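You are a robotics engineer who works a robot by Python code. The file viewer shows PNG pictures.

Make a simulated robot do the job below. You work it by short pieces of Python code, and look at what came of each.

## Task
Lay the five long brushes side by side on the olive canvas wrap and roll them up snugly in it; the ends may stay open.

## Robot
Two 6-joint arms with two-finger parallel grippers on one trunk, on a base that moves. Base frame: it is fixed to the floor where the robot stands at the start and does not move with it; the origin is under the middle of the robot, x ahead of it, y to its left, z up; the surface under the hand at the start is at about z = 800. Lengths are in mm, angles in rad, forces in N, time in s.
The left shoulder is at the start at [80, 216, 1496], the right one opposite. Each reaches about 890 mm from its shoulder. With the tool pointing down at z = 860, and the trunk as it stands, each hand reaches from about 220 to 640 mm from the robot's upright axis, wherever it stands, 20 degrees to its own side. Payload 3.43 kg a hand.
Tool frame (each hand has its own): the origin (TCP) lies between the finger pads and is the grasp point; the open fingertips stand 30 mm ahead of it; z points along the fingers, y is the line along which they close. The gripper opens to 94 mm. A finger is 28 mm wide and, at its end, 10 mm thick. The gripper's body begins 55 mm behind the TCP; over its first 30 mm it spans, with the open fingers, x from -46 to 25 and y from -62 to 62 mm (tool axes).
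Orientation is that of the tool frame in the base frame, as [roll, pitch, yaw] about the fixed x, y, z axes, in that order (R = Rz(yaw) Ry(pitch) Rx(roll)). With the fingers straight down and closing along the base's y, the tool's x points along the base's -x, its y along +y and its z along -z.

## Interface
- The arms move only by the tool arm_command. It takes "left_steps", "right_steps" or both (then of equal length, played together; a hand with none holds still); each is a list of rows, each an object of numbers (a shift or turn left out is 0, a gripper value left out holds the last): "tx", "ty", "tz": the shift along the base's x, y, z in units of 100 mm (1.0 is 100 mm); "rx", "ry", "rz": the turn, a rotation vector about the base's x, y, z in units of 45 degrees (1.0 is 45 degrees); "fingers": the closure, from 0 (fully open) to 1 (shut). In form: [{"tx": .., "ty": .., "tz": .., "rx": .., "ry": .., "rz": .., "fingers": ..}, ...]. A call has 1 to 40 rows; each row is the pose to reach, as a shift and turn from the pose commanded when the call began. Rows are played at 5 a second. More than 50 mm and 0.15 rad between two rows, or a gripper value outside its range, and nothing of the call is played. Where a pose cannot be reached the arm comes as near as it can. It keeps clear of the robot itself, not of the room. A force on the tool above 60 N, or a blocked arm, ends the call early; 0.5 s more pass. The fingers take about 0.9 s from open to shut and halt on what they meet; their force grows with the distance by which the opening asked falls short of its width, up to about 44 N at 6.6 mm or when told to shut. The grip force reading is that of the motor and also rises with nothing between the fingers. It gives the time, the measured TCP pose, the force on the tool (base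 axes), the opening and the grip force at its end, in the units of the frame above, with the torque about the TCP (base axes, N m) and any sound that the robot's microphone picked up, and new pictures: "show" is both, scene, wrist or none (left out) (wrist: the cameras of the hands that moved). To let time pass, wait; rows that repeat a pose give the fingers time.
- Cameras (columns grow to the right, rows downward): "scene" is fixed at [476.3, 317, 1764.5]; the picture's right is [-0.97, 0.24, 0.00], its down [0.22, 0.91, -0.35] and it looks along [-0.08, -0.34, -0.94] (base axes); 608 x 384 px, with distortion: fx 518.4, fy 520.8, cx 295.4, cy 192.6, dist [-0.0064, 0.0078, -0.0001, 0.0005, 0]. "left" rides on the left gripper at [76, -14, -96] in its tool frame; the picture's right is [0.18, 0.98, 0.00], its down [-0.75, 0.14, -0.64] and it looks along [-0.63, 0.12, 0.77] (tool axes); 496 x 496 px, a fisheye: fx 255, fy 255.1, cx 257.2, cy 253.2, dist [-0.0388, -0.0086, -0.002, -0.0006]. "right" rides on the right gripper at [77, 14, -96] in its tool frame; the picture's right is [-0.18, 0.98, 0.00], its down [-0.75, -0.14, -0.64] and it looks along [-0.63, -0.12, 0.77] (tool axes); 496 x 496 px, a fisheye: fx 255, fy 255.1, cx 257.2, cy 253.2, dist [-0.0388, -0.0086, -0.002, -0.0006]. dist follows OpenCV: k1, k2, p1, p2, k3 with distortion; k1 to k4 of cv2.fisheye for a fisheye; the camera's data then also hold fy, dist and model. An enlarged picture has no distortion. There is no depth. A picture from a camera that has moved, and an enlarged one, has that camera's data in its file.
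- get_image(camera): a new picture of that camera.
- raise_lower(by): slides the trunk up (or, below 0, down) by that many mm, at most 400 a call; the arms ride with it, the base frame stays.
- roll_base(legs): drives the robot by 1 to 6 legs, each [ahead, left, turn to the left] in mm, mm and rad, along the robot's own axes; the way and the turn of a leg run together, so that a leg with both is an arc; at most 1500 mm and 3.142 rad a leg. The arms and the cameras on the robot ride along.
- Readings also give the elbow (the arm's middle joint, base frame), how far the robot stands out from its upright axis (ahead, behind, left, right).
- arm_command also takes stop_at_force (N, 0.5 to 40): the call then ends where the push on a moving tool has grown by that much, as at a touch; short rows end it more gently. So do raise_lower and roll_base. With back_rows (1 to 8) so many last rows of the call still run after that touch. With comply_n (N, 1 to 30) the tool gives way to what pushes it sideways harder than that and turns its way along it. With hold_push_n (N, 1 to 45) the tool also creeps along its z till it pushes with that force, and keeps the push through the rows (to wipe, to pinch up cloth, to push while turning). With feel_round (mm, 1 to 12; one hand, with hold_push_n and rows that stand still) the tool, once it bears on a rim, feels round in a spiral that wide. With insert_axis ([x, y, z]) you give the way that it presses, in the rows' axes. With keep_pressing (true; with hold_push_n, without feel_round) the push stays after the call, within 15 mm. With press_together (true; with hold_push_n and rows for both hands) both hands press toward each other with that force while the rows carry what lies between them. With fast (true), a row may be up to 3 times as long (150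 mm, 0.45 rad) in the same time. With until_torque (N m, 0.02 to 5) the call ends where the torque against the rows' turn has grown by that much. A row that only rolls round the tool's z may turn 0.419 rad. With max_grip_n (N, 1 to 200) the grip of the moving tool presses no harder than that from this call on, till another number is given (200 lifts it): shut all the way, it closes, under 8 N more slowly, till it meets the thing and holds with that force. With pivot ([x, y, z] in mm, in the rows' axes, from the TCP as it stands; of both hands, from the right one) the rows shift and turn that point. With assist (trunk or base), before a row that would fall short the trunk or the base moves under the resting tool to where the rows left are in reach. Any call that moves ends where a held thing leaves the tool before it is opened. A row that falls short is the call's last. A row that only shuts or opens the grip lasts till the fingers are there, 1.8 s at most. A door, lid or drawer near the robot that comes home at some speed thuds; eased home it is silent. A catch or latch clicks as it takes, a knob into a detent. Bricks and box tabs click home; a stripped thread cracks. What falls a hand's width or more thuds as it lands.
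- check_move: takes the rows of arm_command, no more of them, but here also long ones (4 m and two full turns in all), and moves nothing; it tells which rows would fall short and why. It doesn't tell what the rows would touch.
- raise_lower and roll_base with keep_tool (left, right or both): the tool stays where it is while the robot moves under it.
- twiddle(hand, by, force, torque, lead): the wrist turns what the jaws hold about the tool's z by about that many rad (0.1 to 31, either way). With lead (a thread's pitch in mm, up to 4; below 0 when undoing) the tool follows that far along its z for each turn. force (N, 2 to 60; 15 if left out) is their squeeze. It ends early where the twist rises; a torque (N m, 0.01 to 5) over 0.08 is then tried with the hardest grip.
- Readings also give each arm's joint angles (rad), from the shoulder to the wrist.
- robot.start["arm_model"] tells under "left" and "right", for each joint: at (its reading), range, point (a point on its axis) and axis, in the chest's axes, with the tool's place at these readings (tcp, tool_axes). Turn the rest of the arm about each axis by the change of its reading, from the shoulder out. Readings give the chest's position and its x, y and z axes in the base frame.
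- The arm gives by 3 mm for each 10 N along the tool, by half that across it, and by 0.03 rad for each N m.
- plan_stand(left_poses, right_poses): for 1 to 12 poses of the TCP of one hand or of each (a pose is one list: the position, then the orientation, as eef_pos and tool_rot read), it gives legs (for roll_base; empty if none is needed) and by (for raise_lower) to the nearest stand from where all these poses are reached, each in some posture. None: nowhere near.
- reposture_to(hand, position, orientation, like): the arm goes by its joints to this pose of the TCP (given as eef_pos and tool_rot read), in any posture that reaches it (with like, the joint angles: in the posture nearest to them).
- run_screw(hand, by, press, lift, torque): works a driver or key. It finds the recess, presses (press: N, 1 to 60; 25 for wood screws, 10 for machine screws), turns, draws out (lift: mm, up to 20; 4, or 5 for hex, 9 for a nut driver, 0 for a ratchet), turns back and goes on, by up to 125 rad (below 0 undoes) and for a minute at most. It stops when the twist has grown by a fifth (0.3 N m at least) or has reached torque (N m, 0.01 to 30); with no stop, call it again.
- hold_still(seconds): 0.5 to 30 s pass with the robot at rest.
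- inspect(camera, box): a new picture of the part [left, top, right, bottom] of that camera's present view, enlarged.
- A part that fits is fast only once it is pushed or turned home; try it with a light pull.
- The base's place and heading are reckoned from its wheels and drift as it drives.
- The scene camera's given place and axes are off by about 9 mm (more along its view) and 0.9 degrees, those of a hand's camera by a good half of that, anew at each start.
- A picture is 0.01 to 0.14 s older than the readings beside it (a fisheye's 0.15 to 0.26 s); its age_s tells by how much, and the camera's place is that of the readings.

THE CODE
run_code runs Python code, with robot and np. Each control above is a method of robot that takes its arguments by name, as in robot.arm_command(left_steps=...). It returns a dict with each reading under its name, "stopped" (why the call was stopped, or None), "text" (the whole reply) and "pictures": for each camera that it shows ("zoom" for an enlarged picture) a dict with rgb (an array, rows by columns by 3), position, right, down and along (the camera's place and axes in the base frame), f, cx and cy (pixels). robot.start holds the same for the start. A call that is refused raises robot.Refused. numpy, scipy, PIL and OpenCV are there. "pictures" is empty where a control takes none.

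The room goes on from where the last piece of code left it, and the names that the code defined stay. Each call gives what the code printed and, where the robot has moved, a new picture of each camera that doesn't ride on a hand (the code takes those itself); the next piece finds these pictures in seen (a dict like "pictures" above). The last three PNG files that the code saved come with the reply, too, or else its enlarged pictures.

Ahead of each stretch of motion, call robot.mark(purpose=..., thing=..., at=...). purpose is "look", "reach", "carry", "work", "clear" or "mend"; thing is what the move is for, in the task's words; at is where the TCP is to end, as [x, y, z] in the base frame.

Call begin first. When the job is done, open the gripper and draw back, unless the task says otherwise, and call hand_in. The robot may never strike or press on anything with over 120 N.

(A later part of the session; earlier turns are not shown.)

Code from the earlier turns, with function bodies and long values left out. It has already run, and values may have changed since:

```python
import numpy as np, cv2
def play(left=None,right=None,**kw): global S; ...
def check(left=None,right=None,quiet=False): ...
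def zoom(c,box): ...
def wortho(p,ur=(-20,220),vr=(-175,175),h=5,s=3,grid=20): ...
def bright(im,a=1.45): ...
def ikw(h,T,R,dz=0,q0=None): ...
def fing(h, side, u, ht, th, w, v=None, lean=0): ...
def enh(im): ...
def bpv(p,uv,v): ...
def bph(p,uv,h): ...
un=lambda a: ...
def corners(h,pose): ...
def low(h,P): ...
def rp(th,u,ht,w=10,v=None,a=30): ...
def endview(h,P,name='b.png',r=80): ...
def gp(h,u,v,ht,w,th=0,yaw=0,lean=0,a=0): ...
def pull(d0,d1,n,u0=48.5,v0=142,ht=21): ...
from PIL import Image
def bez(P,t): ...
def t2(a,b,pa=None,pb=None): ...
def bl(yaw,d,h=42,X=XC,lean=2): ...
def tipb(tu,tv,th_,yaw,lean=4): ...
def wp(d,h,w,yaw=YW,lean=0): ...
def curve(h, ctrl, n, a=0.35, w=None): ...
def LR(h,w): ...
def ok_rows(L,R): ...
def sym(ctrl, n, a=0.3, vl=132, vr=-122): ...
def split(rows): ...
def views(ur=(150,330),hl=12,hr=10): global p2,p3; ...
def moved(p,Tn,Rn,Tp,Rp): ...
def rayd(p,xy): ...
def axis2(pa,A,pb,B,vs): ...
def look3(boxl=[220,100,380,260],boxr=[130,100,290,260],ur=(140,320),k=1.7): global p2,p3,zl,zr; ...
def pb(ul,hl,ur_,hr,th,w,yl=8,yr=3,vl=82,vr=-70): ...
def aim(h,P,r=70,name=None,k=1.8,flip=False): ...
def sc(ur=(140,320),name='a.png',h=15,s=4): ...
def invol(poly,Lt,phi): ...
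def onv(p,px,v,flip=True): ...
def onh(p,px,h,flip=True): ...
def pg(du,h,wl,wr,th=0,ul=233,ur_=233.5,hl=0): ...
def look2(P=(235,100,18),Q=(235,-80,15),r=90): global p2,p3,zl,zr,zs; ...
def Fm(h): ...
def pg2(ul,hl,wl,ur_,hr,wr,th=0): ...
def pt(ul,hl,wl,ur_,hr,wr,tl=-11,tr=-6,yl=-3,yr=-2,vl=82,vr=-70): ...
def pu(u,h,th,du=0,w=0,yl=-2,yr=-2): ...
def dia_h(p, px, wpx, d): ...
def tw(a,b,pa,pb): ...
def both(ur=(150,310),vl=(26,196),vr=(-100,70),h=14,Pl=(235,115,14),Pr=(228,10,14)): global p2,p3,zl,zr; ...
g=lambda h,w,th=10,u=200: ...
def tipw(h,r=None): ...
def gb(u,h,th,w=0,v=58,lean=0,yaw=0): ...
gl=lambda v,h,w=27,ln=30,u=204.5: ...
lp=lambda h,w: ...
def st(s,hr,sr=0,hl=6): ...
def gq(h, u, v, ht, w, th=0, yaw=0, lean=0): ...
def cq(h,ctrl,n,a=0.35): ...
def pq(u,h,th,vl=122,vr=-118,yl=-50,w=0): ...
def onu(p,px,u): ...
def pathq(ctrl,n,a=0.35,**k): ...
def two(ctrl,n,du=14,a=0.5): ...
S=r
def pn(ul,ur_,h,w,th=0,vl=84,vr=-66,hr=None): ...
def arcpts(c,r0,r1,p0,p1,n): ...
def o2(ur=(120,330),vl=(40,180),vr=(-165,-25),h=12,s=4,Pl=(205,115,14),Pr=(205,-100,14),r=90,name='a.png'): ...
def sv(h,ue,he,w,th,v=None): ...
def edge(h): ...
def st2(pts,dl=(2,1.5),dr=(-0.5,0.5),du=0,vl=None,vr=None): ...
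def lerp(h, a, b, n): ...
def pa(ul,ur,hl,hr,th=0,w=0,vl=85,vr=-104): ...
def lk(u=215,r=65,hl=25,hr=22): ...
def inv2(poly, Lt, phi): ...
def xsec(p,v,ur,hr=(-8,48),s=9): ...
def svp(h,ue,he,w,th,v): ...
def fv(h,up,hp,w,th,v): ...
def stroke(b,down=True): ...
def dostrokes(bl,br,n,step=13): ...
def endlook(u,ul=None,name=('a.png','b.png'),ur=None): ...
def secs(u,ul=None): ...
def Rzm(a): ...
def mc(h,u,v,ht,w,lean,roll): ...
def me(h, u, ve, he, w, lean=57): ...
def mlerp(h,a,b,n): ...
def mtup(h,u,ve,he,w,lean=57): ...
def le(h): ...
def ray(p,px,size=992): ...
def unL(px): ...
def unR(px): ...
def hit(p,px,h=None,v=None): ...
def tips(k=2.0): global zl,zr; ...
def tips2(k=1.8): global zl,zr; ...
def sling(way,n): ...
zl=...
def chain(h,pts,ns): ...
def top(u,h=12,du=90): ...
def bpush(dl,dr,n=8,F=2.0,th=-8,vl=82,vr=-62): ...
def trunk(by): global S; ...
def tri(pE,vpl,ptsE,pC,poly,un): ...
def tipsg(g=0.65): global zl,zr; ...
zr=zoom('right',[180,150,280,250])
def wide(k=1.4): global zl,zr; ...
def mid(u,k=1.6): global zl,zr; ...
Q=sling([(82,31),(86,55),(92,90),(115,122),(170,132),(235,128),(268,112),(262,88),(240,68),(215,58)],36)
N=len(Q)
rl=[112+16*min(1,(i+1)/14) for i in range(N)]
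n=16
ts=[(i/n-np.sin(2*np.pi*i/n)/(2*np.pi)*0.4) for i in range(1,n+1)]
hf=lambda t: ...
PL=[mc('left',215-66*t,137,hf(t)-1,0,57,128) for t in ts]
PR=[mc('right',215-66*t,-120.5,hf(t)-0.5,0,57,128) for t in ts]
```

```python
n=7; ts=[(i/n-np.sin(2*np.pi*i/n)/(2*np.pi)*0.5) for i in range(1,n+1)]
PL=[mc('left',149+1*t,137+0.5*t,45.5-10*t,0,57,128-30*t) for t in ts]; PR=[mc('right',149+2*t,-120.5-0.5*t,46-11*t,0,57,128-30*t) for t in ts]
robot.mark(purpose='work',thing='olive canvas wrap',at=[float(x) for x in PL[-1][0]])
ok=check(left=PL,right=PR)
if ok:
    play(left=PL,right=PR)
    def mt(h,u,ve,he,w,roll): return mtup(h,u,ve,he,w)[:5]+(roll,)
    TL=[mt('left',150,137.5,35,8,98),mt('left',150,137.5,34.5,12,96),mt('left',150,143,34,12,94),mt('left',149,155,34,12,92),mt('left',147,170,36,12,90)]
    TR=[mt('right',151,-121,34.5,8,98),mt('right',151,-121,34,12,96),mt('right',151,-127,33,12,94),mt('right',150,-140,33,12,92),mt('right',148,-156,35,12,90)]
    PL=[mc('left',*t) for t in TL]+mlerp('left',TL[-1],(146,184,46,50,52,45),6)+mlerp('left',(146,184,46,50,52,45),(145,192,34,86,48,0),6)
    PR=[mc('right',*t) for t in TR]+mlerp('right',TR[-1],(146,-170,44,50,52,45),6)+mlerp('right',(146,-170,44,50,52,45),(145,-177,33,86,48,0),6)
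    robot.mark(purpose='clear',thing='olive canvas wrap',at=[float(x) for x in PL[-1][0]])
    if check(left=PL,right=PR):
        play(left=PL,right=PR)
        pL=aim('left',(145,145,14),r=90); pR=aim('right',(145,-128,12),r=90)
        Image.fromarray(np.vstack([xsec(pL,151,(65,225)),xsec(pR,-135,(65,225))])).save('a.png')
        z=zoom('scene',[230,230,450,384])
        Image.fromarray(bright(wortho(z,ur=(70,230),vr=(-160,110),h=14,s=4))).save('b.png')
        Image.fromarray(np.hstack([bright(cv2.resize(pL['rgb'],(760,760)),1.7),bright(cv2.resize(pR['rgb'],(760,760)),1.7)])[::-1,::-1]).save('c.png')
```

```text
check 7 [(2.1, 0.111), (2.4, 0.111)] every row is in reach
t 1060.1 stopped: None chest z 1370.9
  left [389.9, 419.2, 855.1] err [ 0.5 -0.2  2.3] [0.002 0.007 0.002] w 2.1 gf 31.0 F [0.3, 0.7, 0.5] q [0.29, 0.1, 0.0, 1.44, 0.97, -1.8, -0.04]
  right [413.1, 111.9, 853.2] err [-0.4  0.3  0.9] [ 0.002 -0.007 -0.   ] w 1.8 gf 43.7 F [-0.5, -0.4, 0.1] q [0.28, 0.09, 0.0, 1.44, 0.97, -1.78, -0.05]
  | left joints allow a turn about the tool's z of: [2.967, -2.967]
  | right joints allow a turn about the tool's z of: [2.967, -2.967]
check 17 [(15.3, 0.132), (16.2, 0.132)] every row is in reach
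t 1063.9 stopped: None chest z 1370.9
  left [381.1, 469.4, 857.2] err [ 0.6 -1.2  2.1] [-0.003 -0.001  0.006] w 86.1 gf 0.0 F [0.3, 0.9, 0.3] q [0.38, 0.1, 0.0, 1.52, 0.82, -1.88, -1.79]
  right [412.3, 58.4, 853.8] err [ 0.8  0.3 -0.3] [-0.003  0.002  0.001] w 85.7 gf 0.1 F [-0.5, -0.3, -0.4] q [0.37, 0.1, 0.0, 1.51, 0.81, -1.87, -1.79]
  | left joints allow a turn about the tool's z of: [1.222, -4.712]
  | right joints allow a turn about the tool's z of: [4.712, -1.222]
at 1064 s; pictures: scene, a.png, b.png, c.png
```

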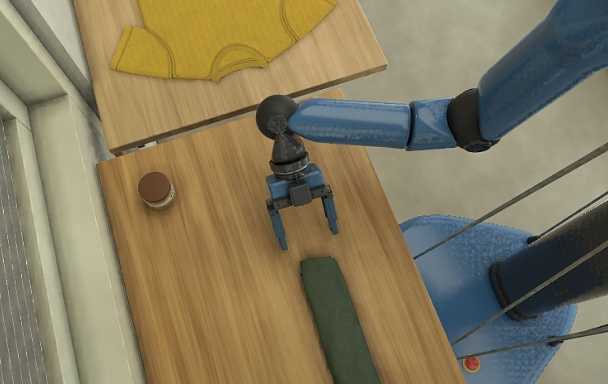

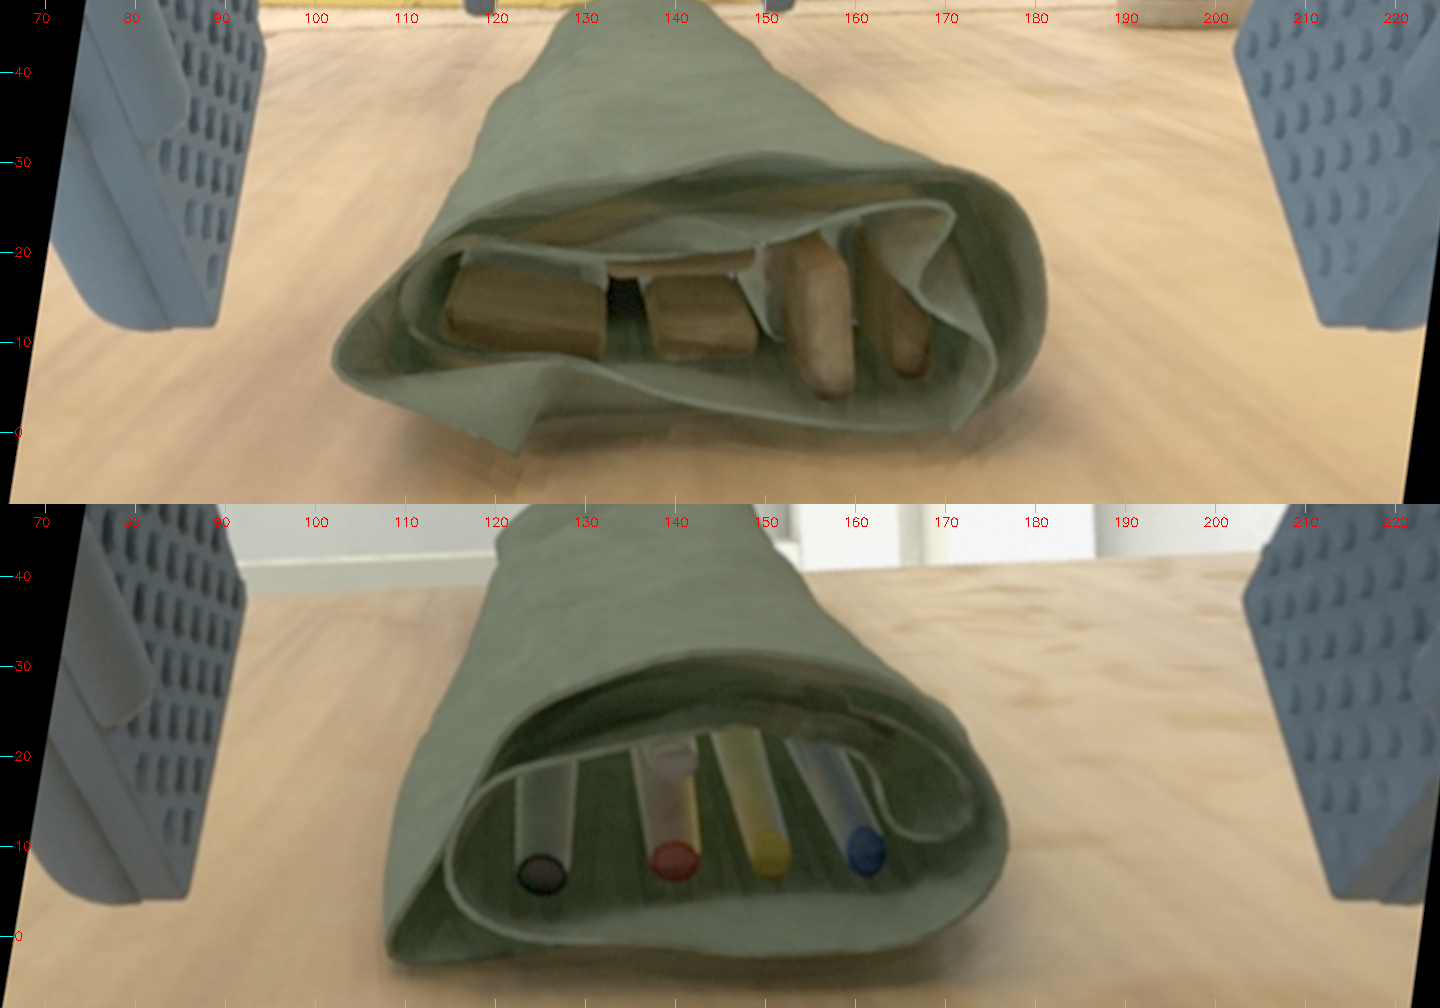

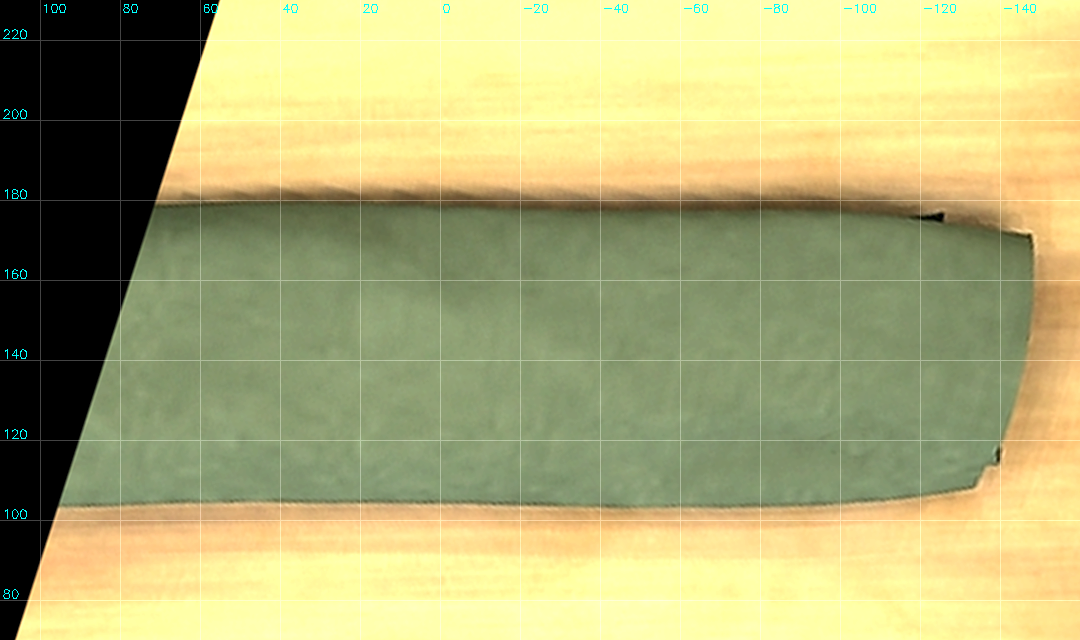

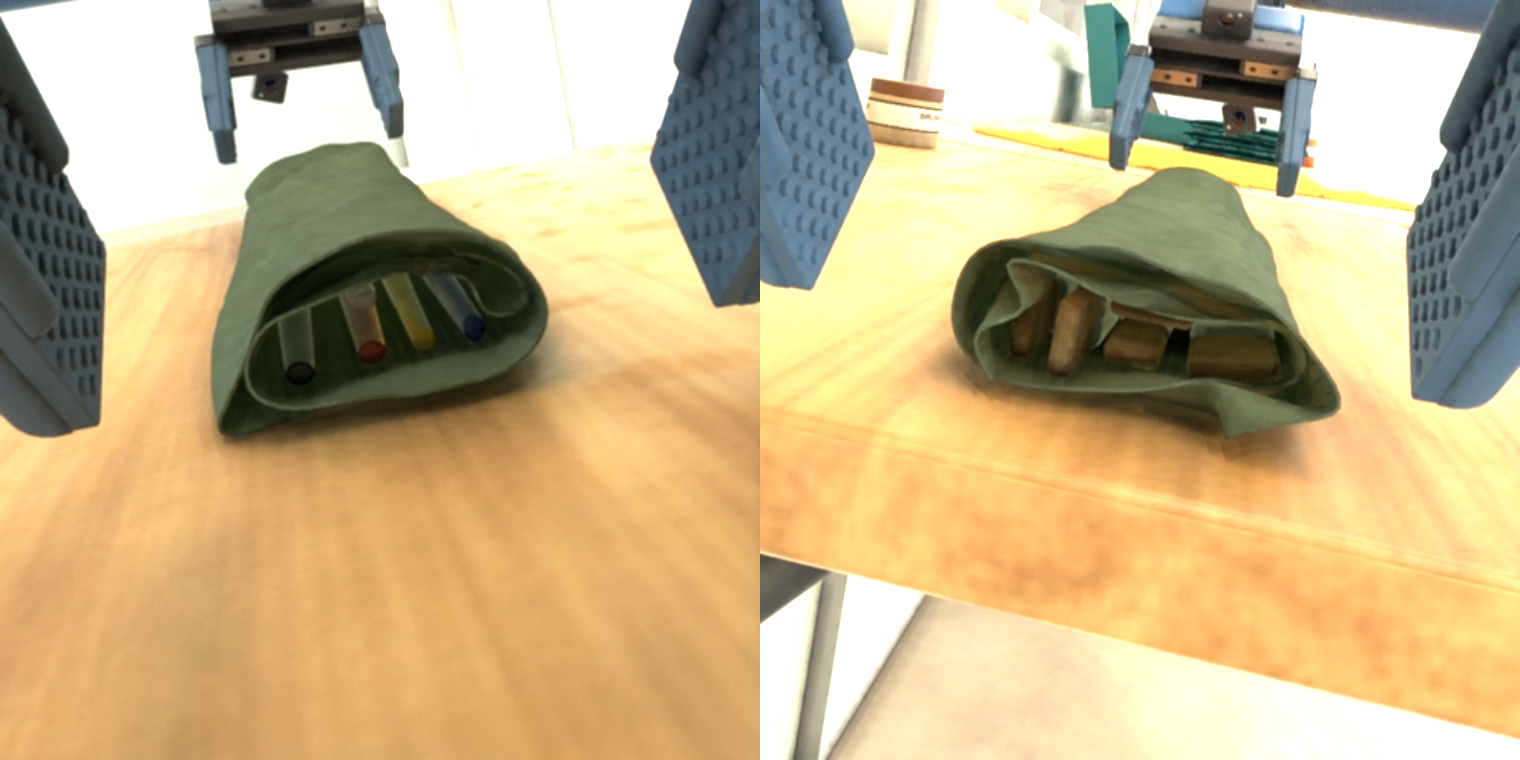

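```python
PL=mlerp('left',(145,192,34,86,48,0),(145,184,46,50,52,45),6)+mlerp('left',(145,184,46,50,52,45),mtup('left',144,172,29,24),6)+mlerp('left',mtup('left',144,172,29,24),mtup('left',144,162,25,24),2)
PR=mlerp('right',(145,-177,33,86,48,0),(146,-172,45,50,52,45),6)+mlerp('right',(146,-172,45,50,52,45),mtup('right',147,-162,30,24),6)+mlerp('right',mtup('right',147,-162,30,24),mtup('right',147,-152,28,24),2)
robot.mark(purpose='reach',thing='olive canvas wrap',at=[float(x) for x in me('left',144,138,32,20)[0]])
if check(left=PL,right=PR):
    play(left=PL,right=PR)
    print(le('left'),le('right'))
    tips(1.8)
    z=zoom('scene',[270,225,380,295]); Image.fromarray(bright(wortho(z,ur=(85,205),vr=(-185,-85),h=28,s=6))).save('c.png')
```

```text
check 14 [(5.4, 0.132), (5.1, 0.132)] every row is in reach
t 1067.2 stopped: None chest z 1370.9
  left [381.0, 436.9, 854.3] err [-1.1 -0.   1.9] [0.004 0.001 0.003] w 24.0 gf 0.0 F [-0.1, -0.3, 0.4] q [0.34, 0.09, 0.0, 1.44, 0.96, -1.84, -0.22]
  right [411.6, 85.7, 855.1] err [ 0.2 -1.2 -0.3] [-0.004 -0.002  0.001] w 23.7 gf 0.1 F [0.2, 0.0, -0.9] q [0.35, 0.1, 0.0, 1.44, 0.96, -1.84, -0.22]
  | left joints allow a turn about the tool's z of: [2.793, -3.142]
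  | right joints allow a turn about the tool's z of: [3.142, -2.793]
[143.  162.2  26.8] [ 147.2 -153.2   27.7]
at 1067 s; pictures: scene, a.png, b.png, c.png
```

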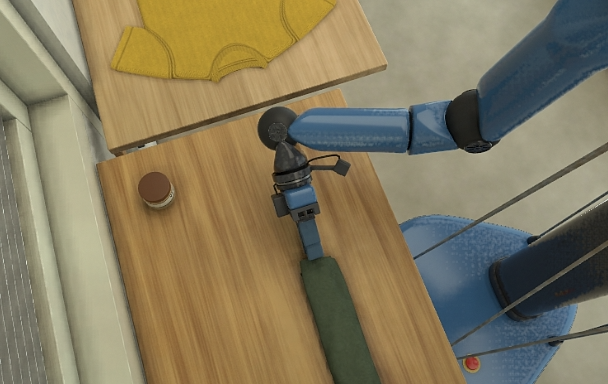

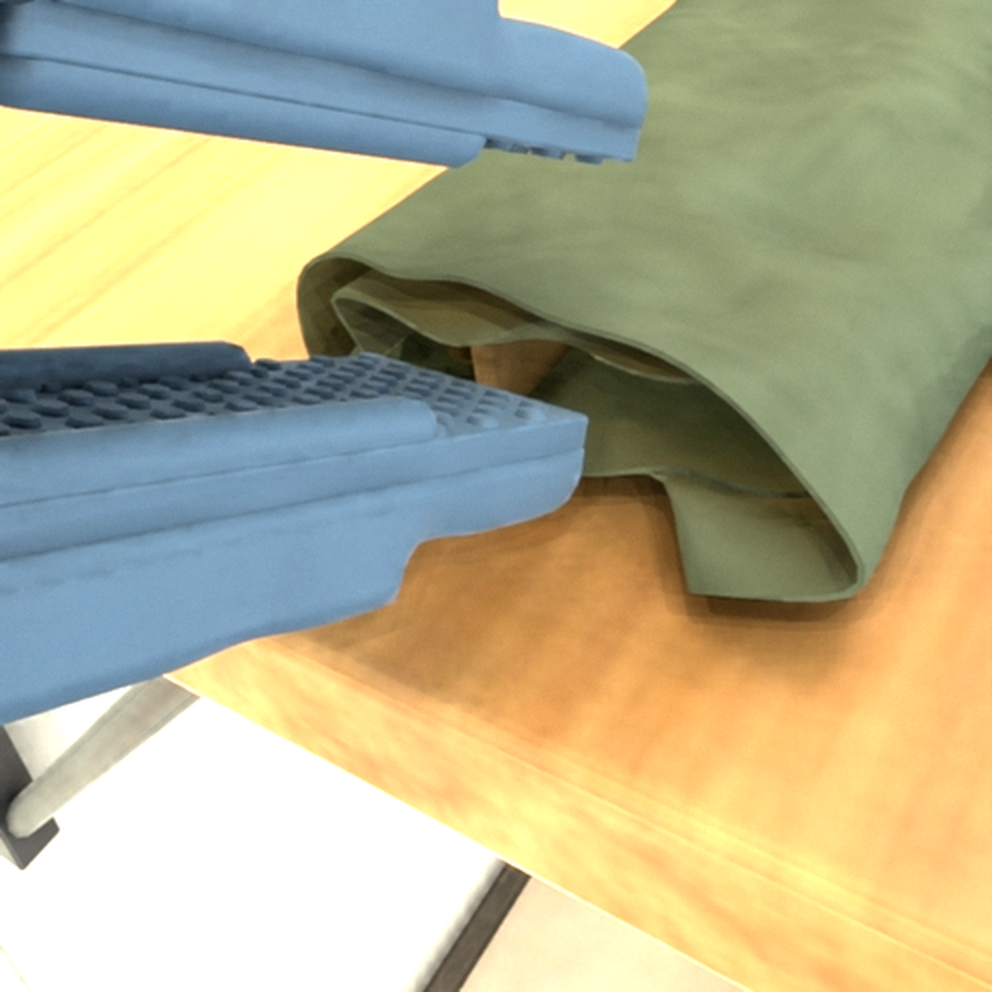

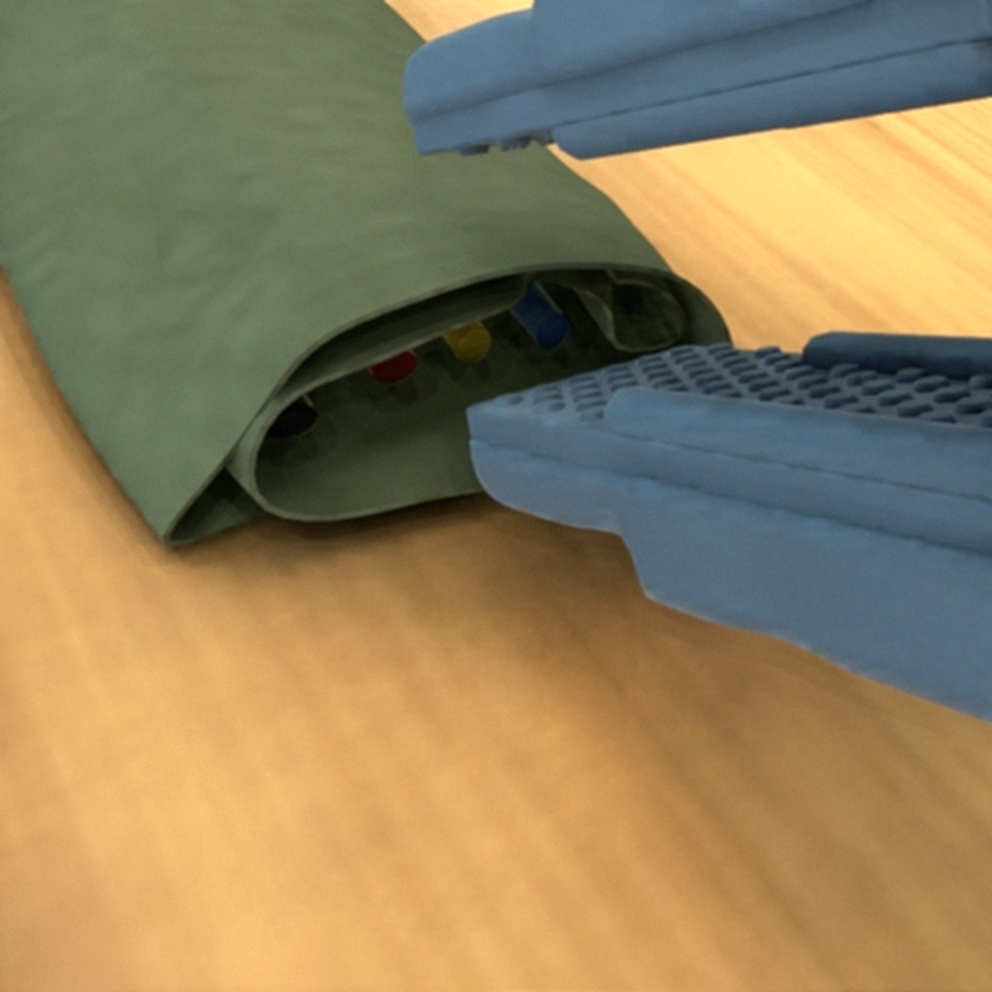

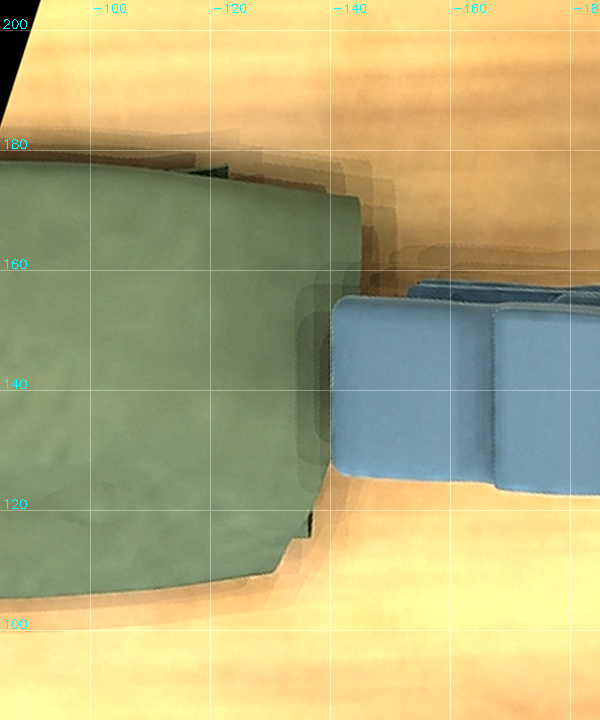

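```python
print('L tip',hit(zl,unL((586,415)),h=26.8),hit(zl,unL((368,353)),h=26.8))
print('left outer'); tri(pL,151,[(120,24.5),(130,28),(140,29.5),(150,31),(160,29.5),(170,29.5)],zl,[(860,570),(820,495),(760,430),(700,375),(640,345),(560,320),(480,285),(400,280),(350,257),(315,260)],unL)
print('left inner'); tri(pL,151,[(120,21),(135,20),(148,22),(160,24.5),(168,25.5)],zl,[(700,382),(650,378),(600,360),(560,340),(520,340),(470,347),(430,338),(390,313),(350,298),(335,298)],unL)
print('R tip',hit(zr,unR((467,408)),h=27.7),hit(zr,unR((715,345)),h=27.7))
print('right outer'); tri(pR,-135,[(125,25),(135,29),(145,31.5),(155,31),(163,29)],zr,[(230,460),(280,385),(320,340),(380,312),(450,285),(520,270),(600,263),(670,272),(710,305)],unR)
print('right inner'); tri(pR,-135,[(122,18.5),(135,21.5),(148,23.5),(157,22)],zr,[(255,450),(280,405),(330,378),(400,350),(460,325),(515,305),(528,282),(570,283),(600,305)],unR)
```

```text
L tip [127.3 160.5  26.8] [155.8 160.8  26.8]
left outer
(120, 24.5) -> [119.8 148.2  24. ] 0.1
(130, 28) -> [130.  148.8  27.6] 0.4
(140, 29.5) -> [140.1 149.   29.2] 0.4
(150, 31) -> [150.1 149.7  30.8] 0.2
(160, 29.5) -> [160.2 149.5  29.2] 0.3
(170, 29.5) -> [170.5 148.8  29.1] 0.2
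left inner
(120, 21) -> [119.7 147.   20.1] 15.5
(135, 20) -> [135.1 142.8  18.2] 0.2
(148, 22) -> [148.2 148.5  21.5] 0.2
(160, 24.5) -> [160.  151.   24.5] 0.0
(168, 25.5) -> [167.8 151.8  25.6] 0.1
R tip [ 132.6 -155.5   27.7] [ 163.3 -156.1   27.7]
right outer
(125, 25) -> [ 125.1 -137.2   25.5] 0.4
(135, 29) -> [ 135.  -138.8   29.8] 0.4
(145, 31.5) -> [ 144.7 -141.5   32.7] 0.3
(155, 31) -> [ 154.1 -142.8   32.5] 0.2
(163, 29) -> [ 161.6 -144.    30.9] 0.2
right inner
(122, 18.5) -> [ 122.3 -138.2   19.4] 0.3
(135, 21.5) -> [ 135.  -137.5   22.1] 0.3
(148, 23.5) -> [ 147.9 -136.8   23.9] 0.2
(157, 22) -> [ 157.6 -130.    20.8] 0.1
at 1067 s; pictures: none, as the robot has not moved
```

```python
PL=[me('left',144,v,h,w) for v,h,w in [(156,23.5,24),(150,23.3,24),(146,23.5,24),(143,26.5,20),(139.5,29,20),(136,31,16)]]
PR=[me('right',147,v,h,w) for v,h,w in [(-147,29,24),(-141,29.2,24),(-136,29.8,24),(-132,33,20),(-128.5,34.5,20),(-125,35.5,16)]]
play(left=PL,right=PR)
print(le('left'),le('right'))
tipsg()
z=zoom('scene',[270,225,380,295]); Image.fromarray(bright(wortho(z,ur=(85,205),vr=(-185,-85),h=35,s=6))).save('c.png')
```

```text
t 1069.0 stopped: None chest z 1370.9
  left [383.2, 412.3, 857.2] err [-0.6 -0.9  2.2] [0.004 0.003 0.001] w 16.3 gf 0.1 F [-0.3, 0.0, 0.3] q [0.28, 0.07, 0.0, 1.48, 0.97, -1.8, -0.17]
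  right [409.5, 109.8, 859.4] err [-0.  -1.8 -0.1] [ 0.003 -0.005  0.003] w 15.9 gf 0.0 F [-0.2, -0.7, 0.1] q [0.29, 0.08, 0.0, 1.48, 0.98, -1.8, -0.18]
  | left joints allow a turn about the tool's z of: [2.793, -3.142]
  | right joints allow a turn about the tool's z of: [3.142, -2.793]
[143.2 135.4  32.9] [ 146.9 -126.7   35.5]
at 1069 s; pictures: scene, a.png, b.png, c.png
```

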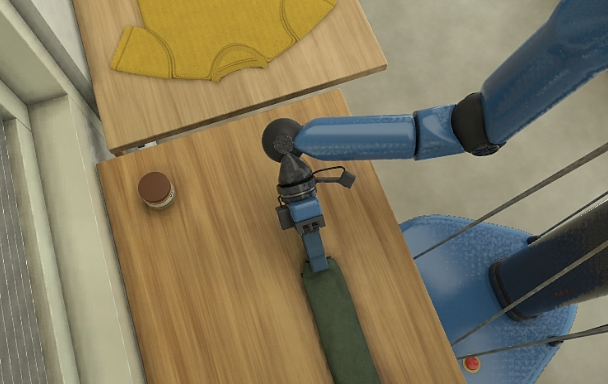

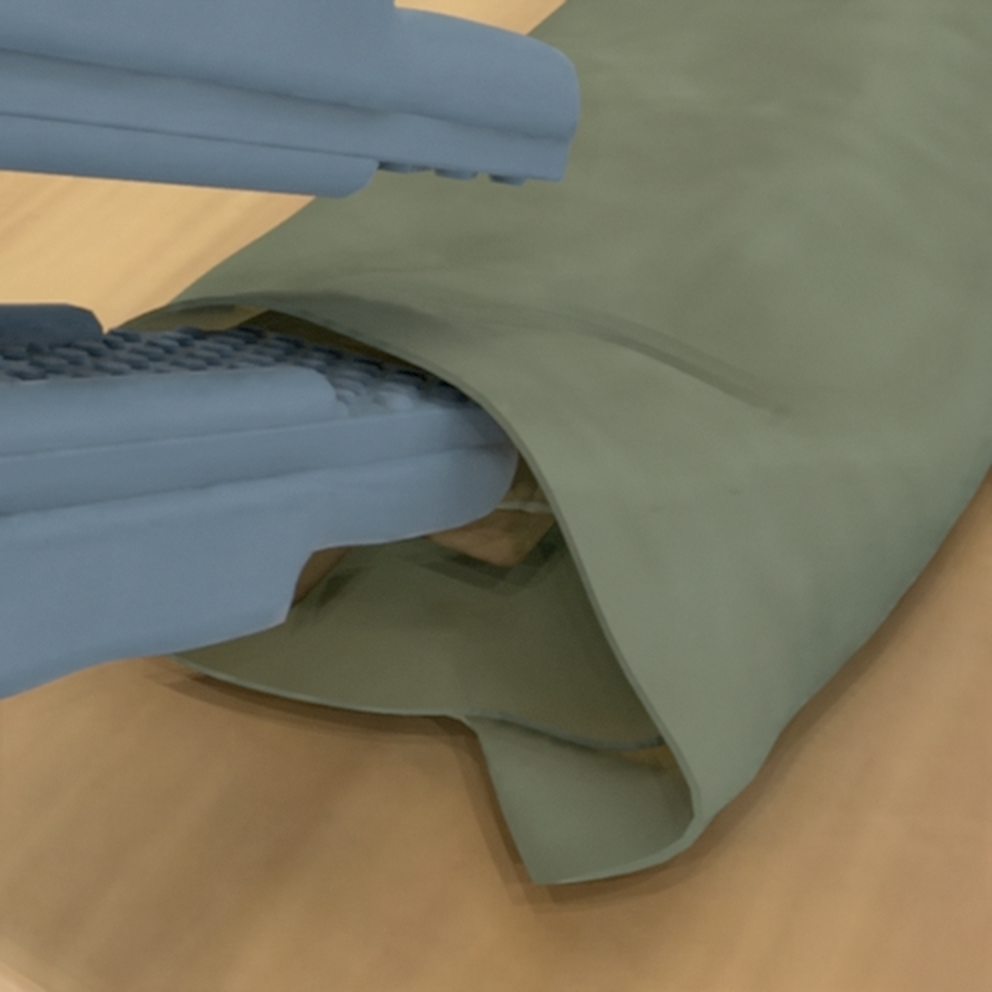

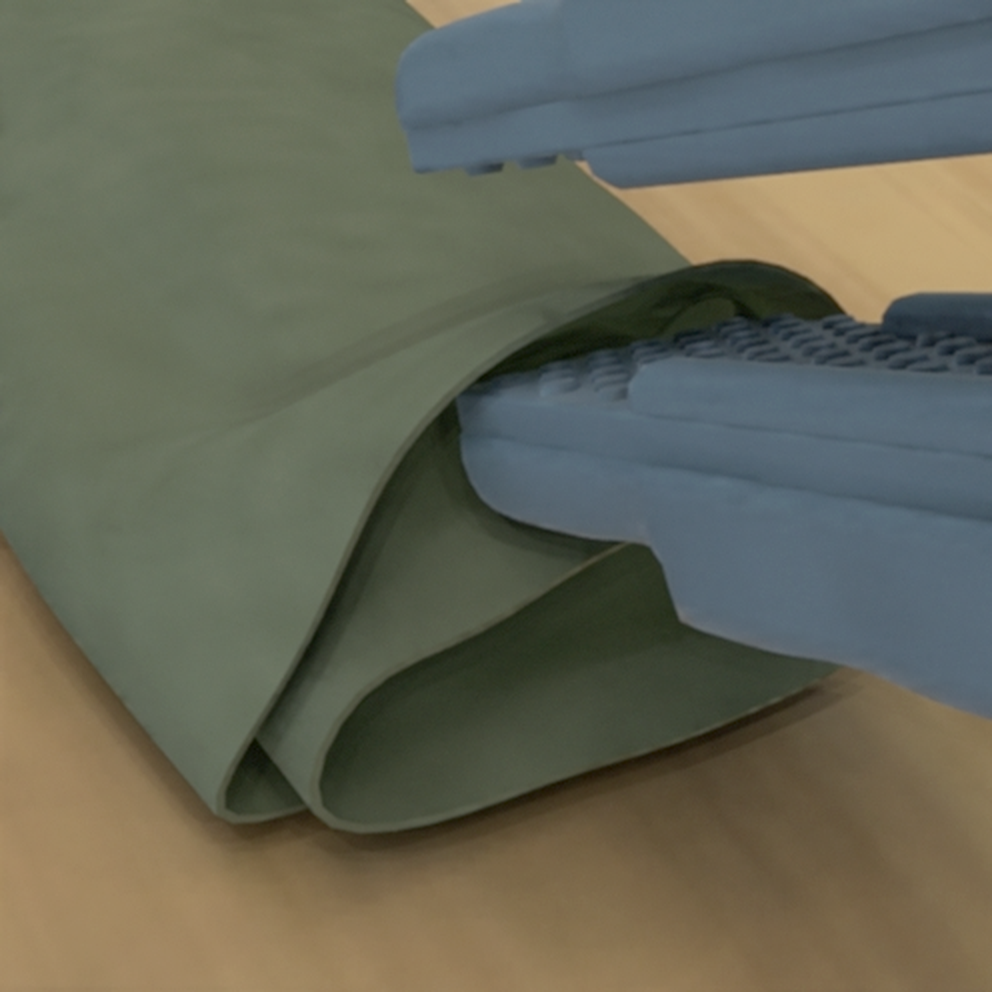

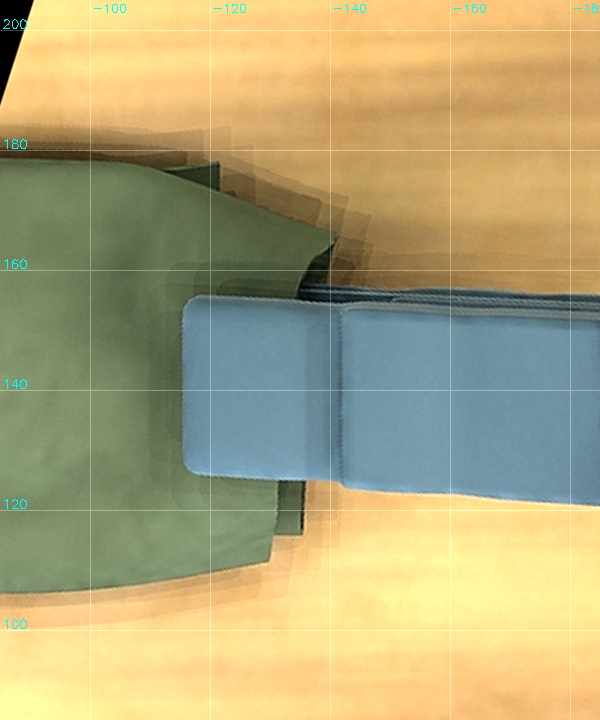

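```python
PL=mlerp('left',mtup('left',144,136,31,16),mtup('left',144,135,32,0),3); PR=mlerp('right',mtup('right',147,-125,35.5,16),mtup('right',147,-123.5,36,0),3)
PL+=[PL[-1]]*2; PR+=[PR[-1]]*2
robot.mark(purpose='work',thing='olive canvas wrap',at=[float(x) for x in me('left',100,140,44,0)[0]])
play(left=PL,right=PR)
if 0.3<S['left_grip_width']<3 and 0.3<S['right_grip_width']<3:
    Q=sling([(0,0),(-12,6),(-28,11),(-44,12)],12)
    PL=[me('left',144+du,135+4*min(1,(i+1)/5),32+dh,0) for i,(du,dh) in enumerate(Q)]
    PR=[me('right',147+du,-123.5-5*min(1,(i+1)/5),36+dh*0.85,0) for i,(du,dh) in enumerate(Q)]
    if check(left=PL,right=PR,quiet=True):
        play(left=PL,right=PR)
print(le('left'),le('right'))
mid(125)
```

```text
t 1070.1 stopped: None chest z 1370.9
  left [382.8, 414.6, 850.8] err [-0.8 -1.9  1.5] [0.004 0.003 0.003] w 1.7 gf 44.0 F [-1.1, 0.0, -0.3] q [0.29, 0.08, 0.0, 1.45, 0.96, -1.79, -0.19]
  right [408.7, 107.8, 853.7] err [-1.  -1.   0.4] [ 0.003 -0.005  0.003] w 1.9 gf 43.8 F [0.0, -0.3, -0.4] q [0.29, 0.09, 0.0, 1.45, 0.97, -1.8, -0.2]
  | left joints allow a turn about the tool's z of: [2.793, -3.142]
  | right joints allow a turn about the tool's z of: [3.142, -2.793]
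t 1073.0 stopped: None chest z 1370.9
  left [340.3, 415.8, 864.8] err [ 0.9 -1.4  3.5] [0.004 0.003 0.003] w 1.7 gf 44.6 F [0.5, -0.7, -0.6] q [0.34, -0.04, 0.0, 1.63, 0.97, -1.86, -0.17]
  right [366.7, 100.8, 863.6] err [0.5 0.3 0.1] [ 0.003 -0.005  0.003] w 1.9 gf 43.7 F [0.3, -0.1, -0.9] q [0.34, -0.03, 0.0, 1.61, 0.97, -1.86, -0.18]
  | left joints allow a turn about the tool's z of: [2.793, -3.142]
  | right joints allow a turn about the tool's z of: [3.142, -2.793]
[100.8 138.1  46.6] [ 103.5 -128.7   45.5]
at 1075 s; pictures: scene, a.png, b.png, c.png
```

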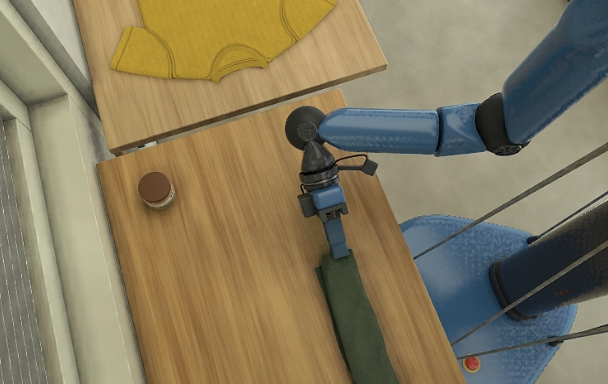

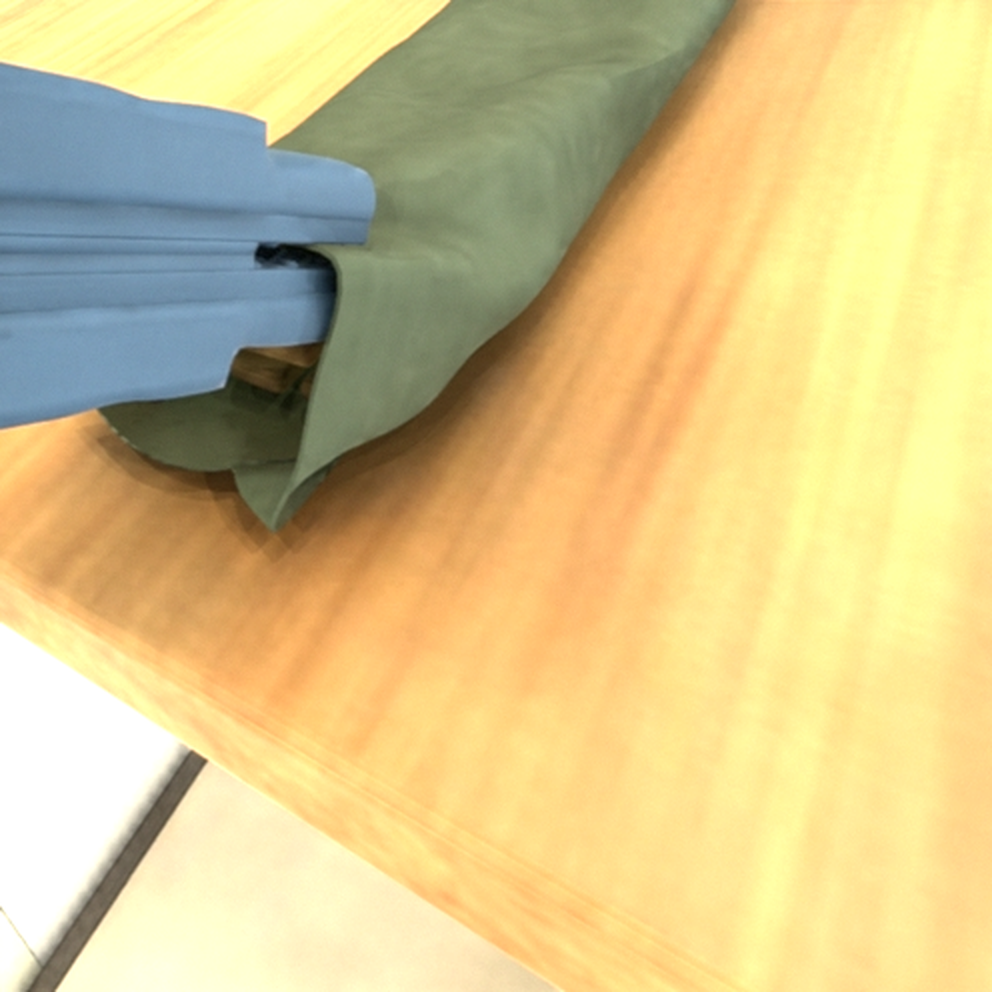

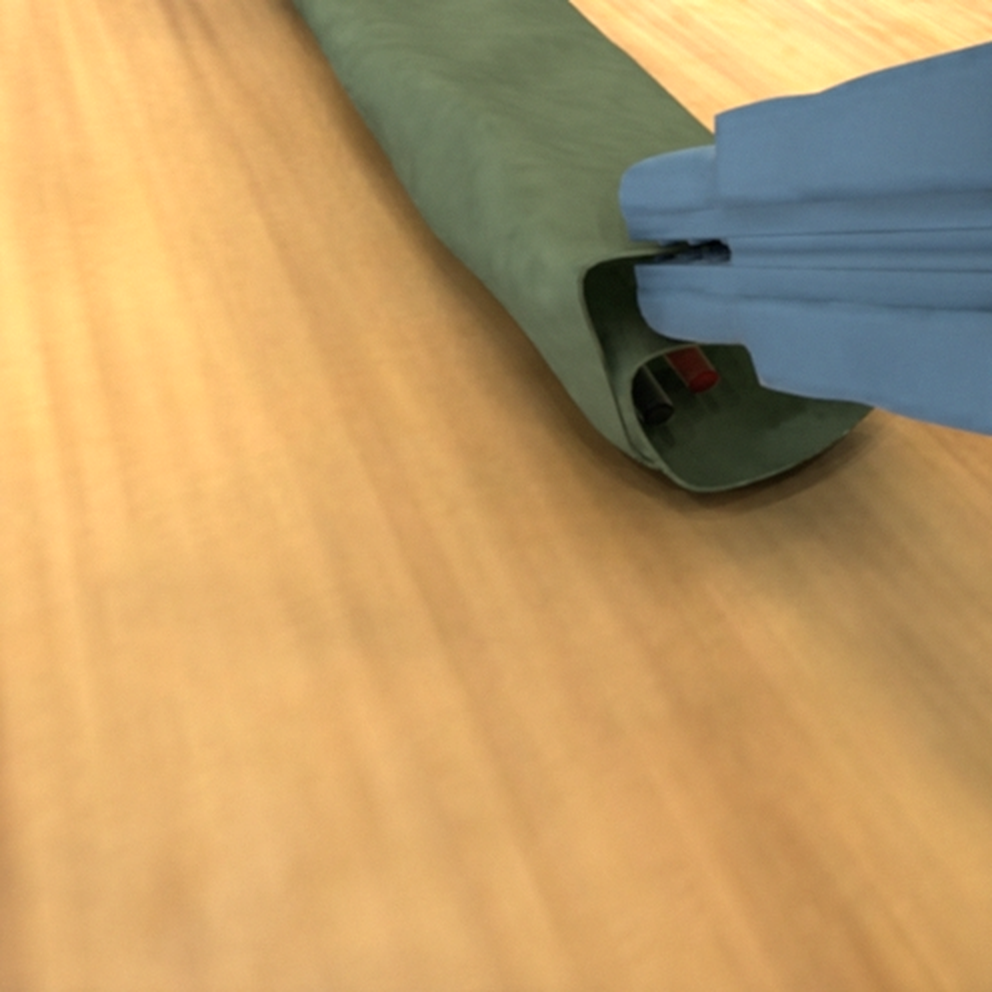

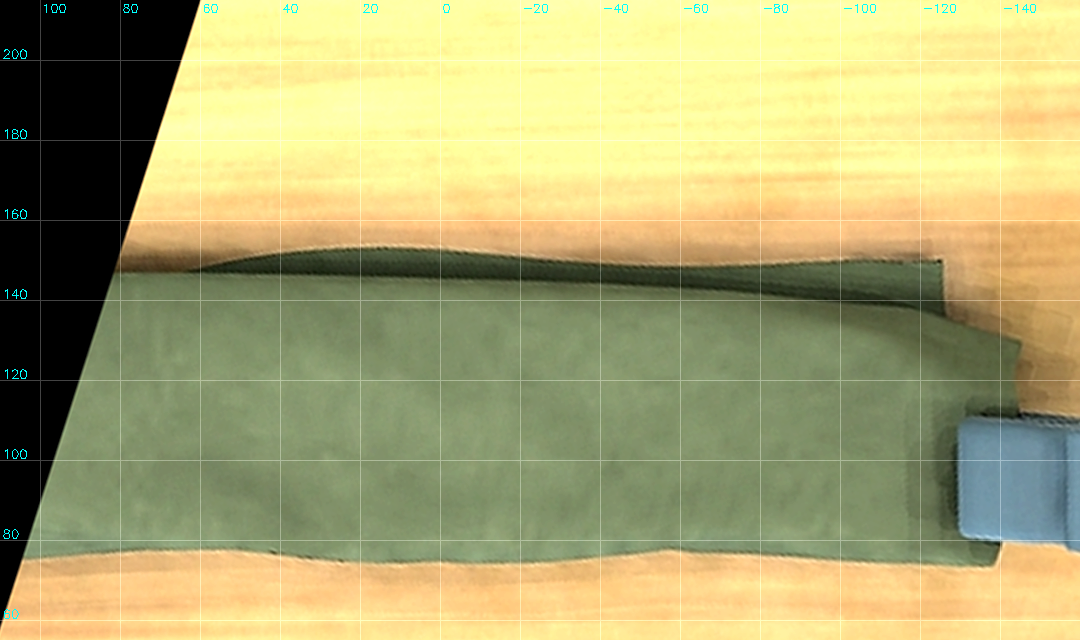

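```python
PL=[me('left',u,v,h,w) for u,v,h,w in [(97,139,41,0),(93,138.5,36,0),(90,138,31,0),(90,138,31,10),(90,138,31,14),(91,147,30.5,14),(96,158,30,18),(108,163,28,24),(117,162,25,24)]]
PR=[me('right',u,v,h,w) for u,v,h,w in [(100,-128.5,43,0),(96,-128,38,0),(93,-127,34,0),(93,-127,34,10),(93,-127,34,14),(94,-137,33.5,14),(98,-149,33,18),(108,-154,31,24),(116,-153,28,24)]]
robot.mark(purpose='mend',thing='olive canvas wrap',at=[float(x) for x in PL[-1][0]])
if check(left=PL,right=PR,quiet=True):
    play(left=PL,right=PR)
    print(le('left'),le('right'))
    tips(1.8)
    z=zoom('scene',[250,220,470,384])
    Image.fromarray(bright(wortho(z,ur=(45,185),vr=(-165,110),h=16,s=4))).save('c.png')
```

```text
t 1077.0 stopped: None chest z 1370.9
  left [355.6, 434.3, 855.0] err [ 0.5 -0.6  2.6] [0.003 0.005 0.002] w 24.3 gf 0.2 F [-0.2, 0.1, -0.6] q [0.37, 0.03, 0.0, 1.52, 0.96, -1.86, -0.22]
  right [381.8, 83.7, 856.2] err [1.3 0.1 0.8] [ 0.005 -0.005  0.003] w 24.6 gf 0.1 F [0.1, -0.2, 0.2] q [0.38, 0.03, 0.0, 1.52, 0.96, -1.88, -0.23]
  | left joints allow a turn about the tool's z of: [2.793, -3.142]
  | right joints allow a turn about the tool's z of: [3.142, -2.618]
[117.3 161.5  27.4] [ 117.4 -153.    28.6]
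at 1077 s; pictures: scene, a.png, b.png, c.png
```

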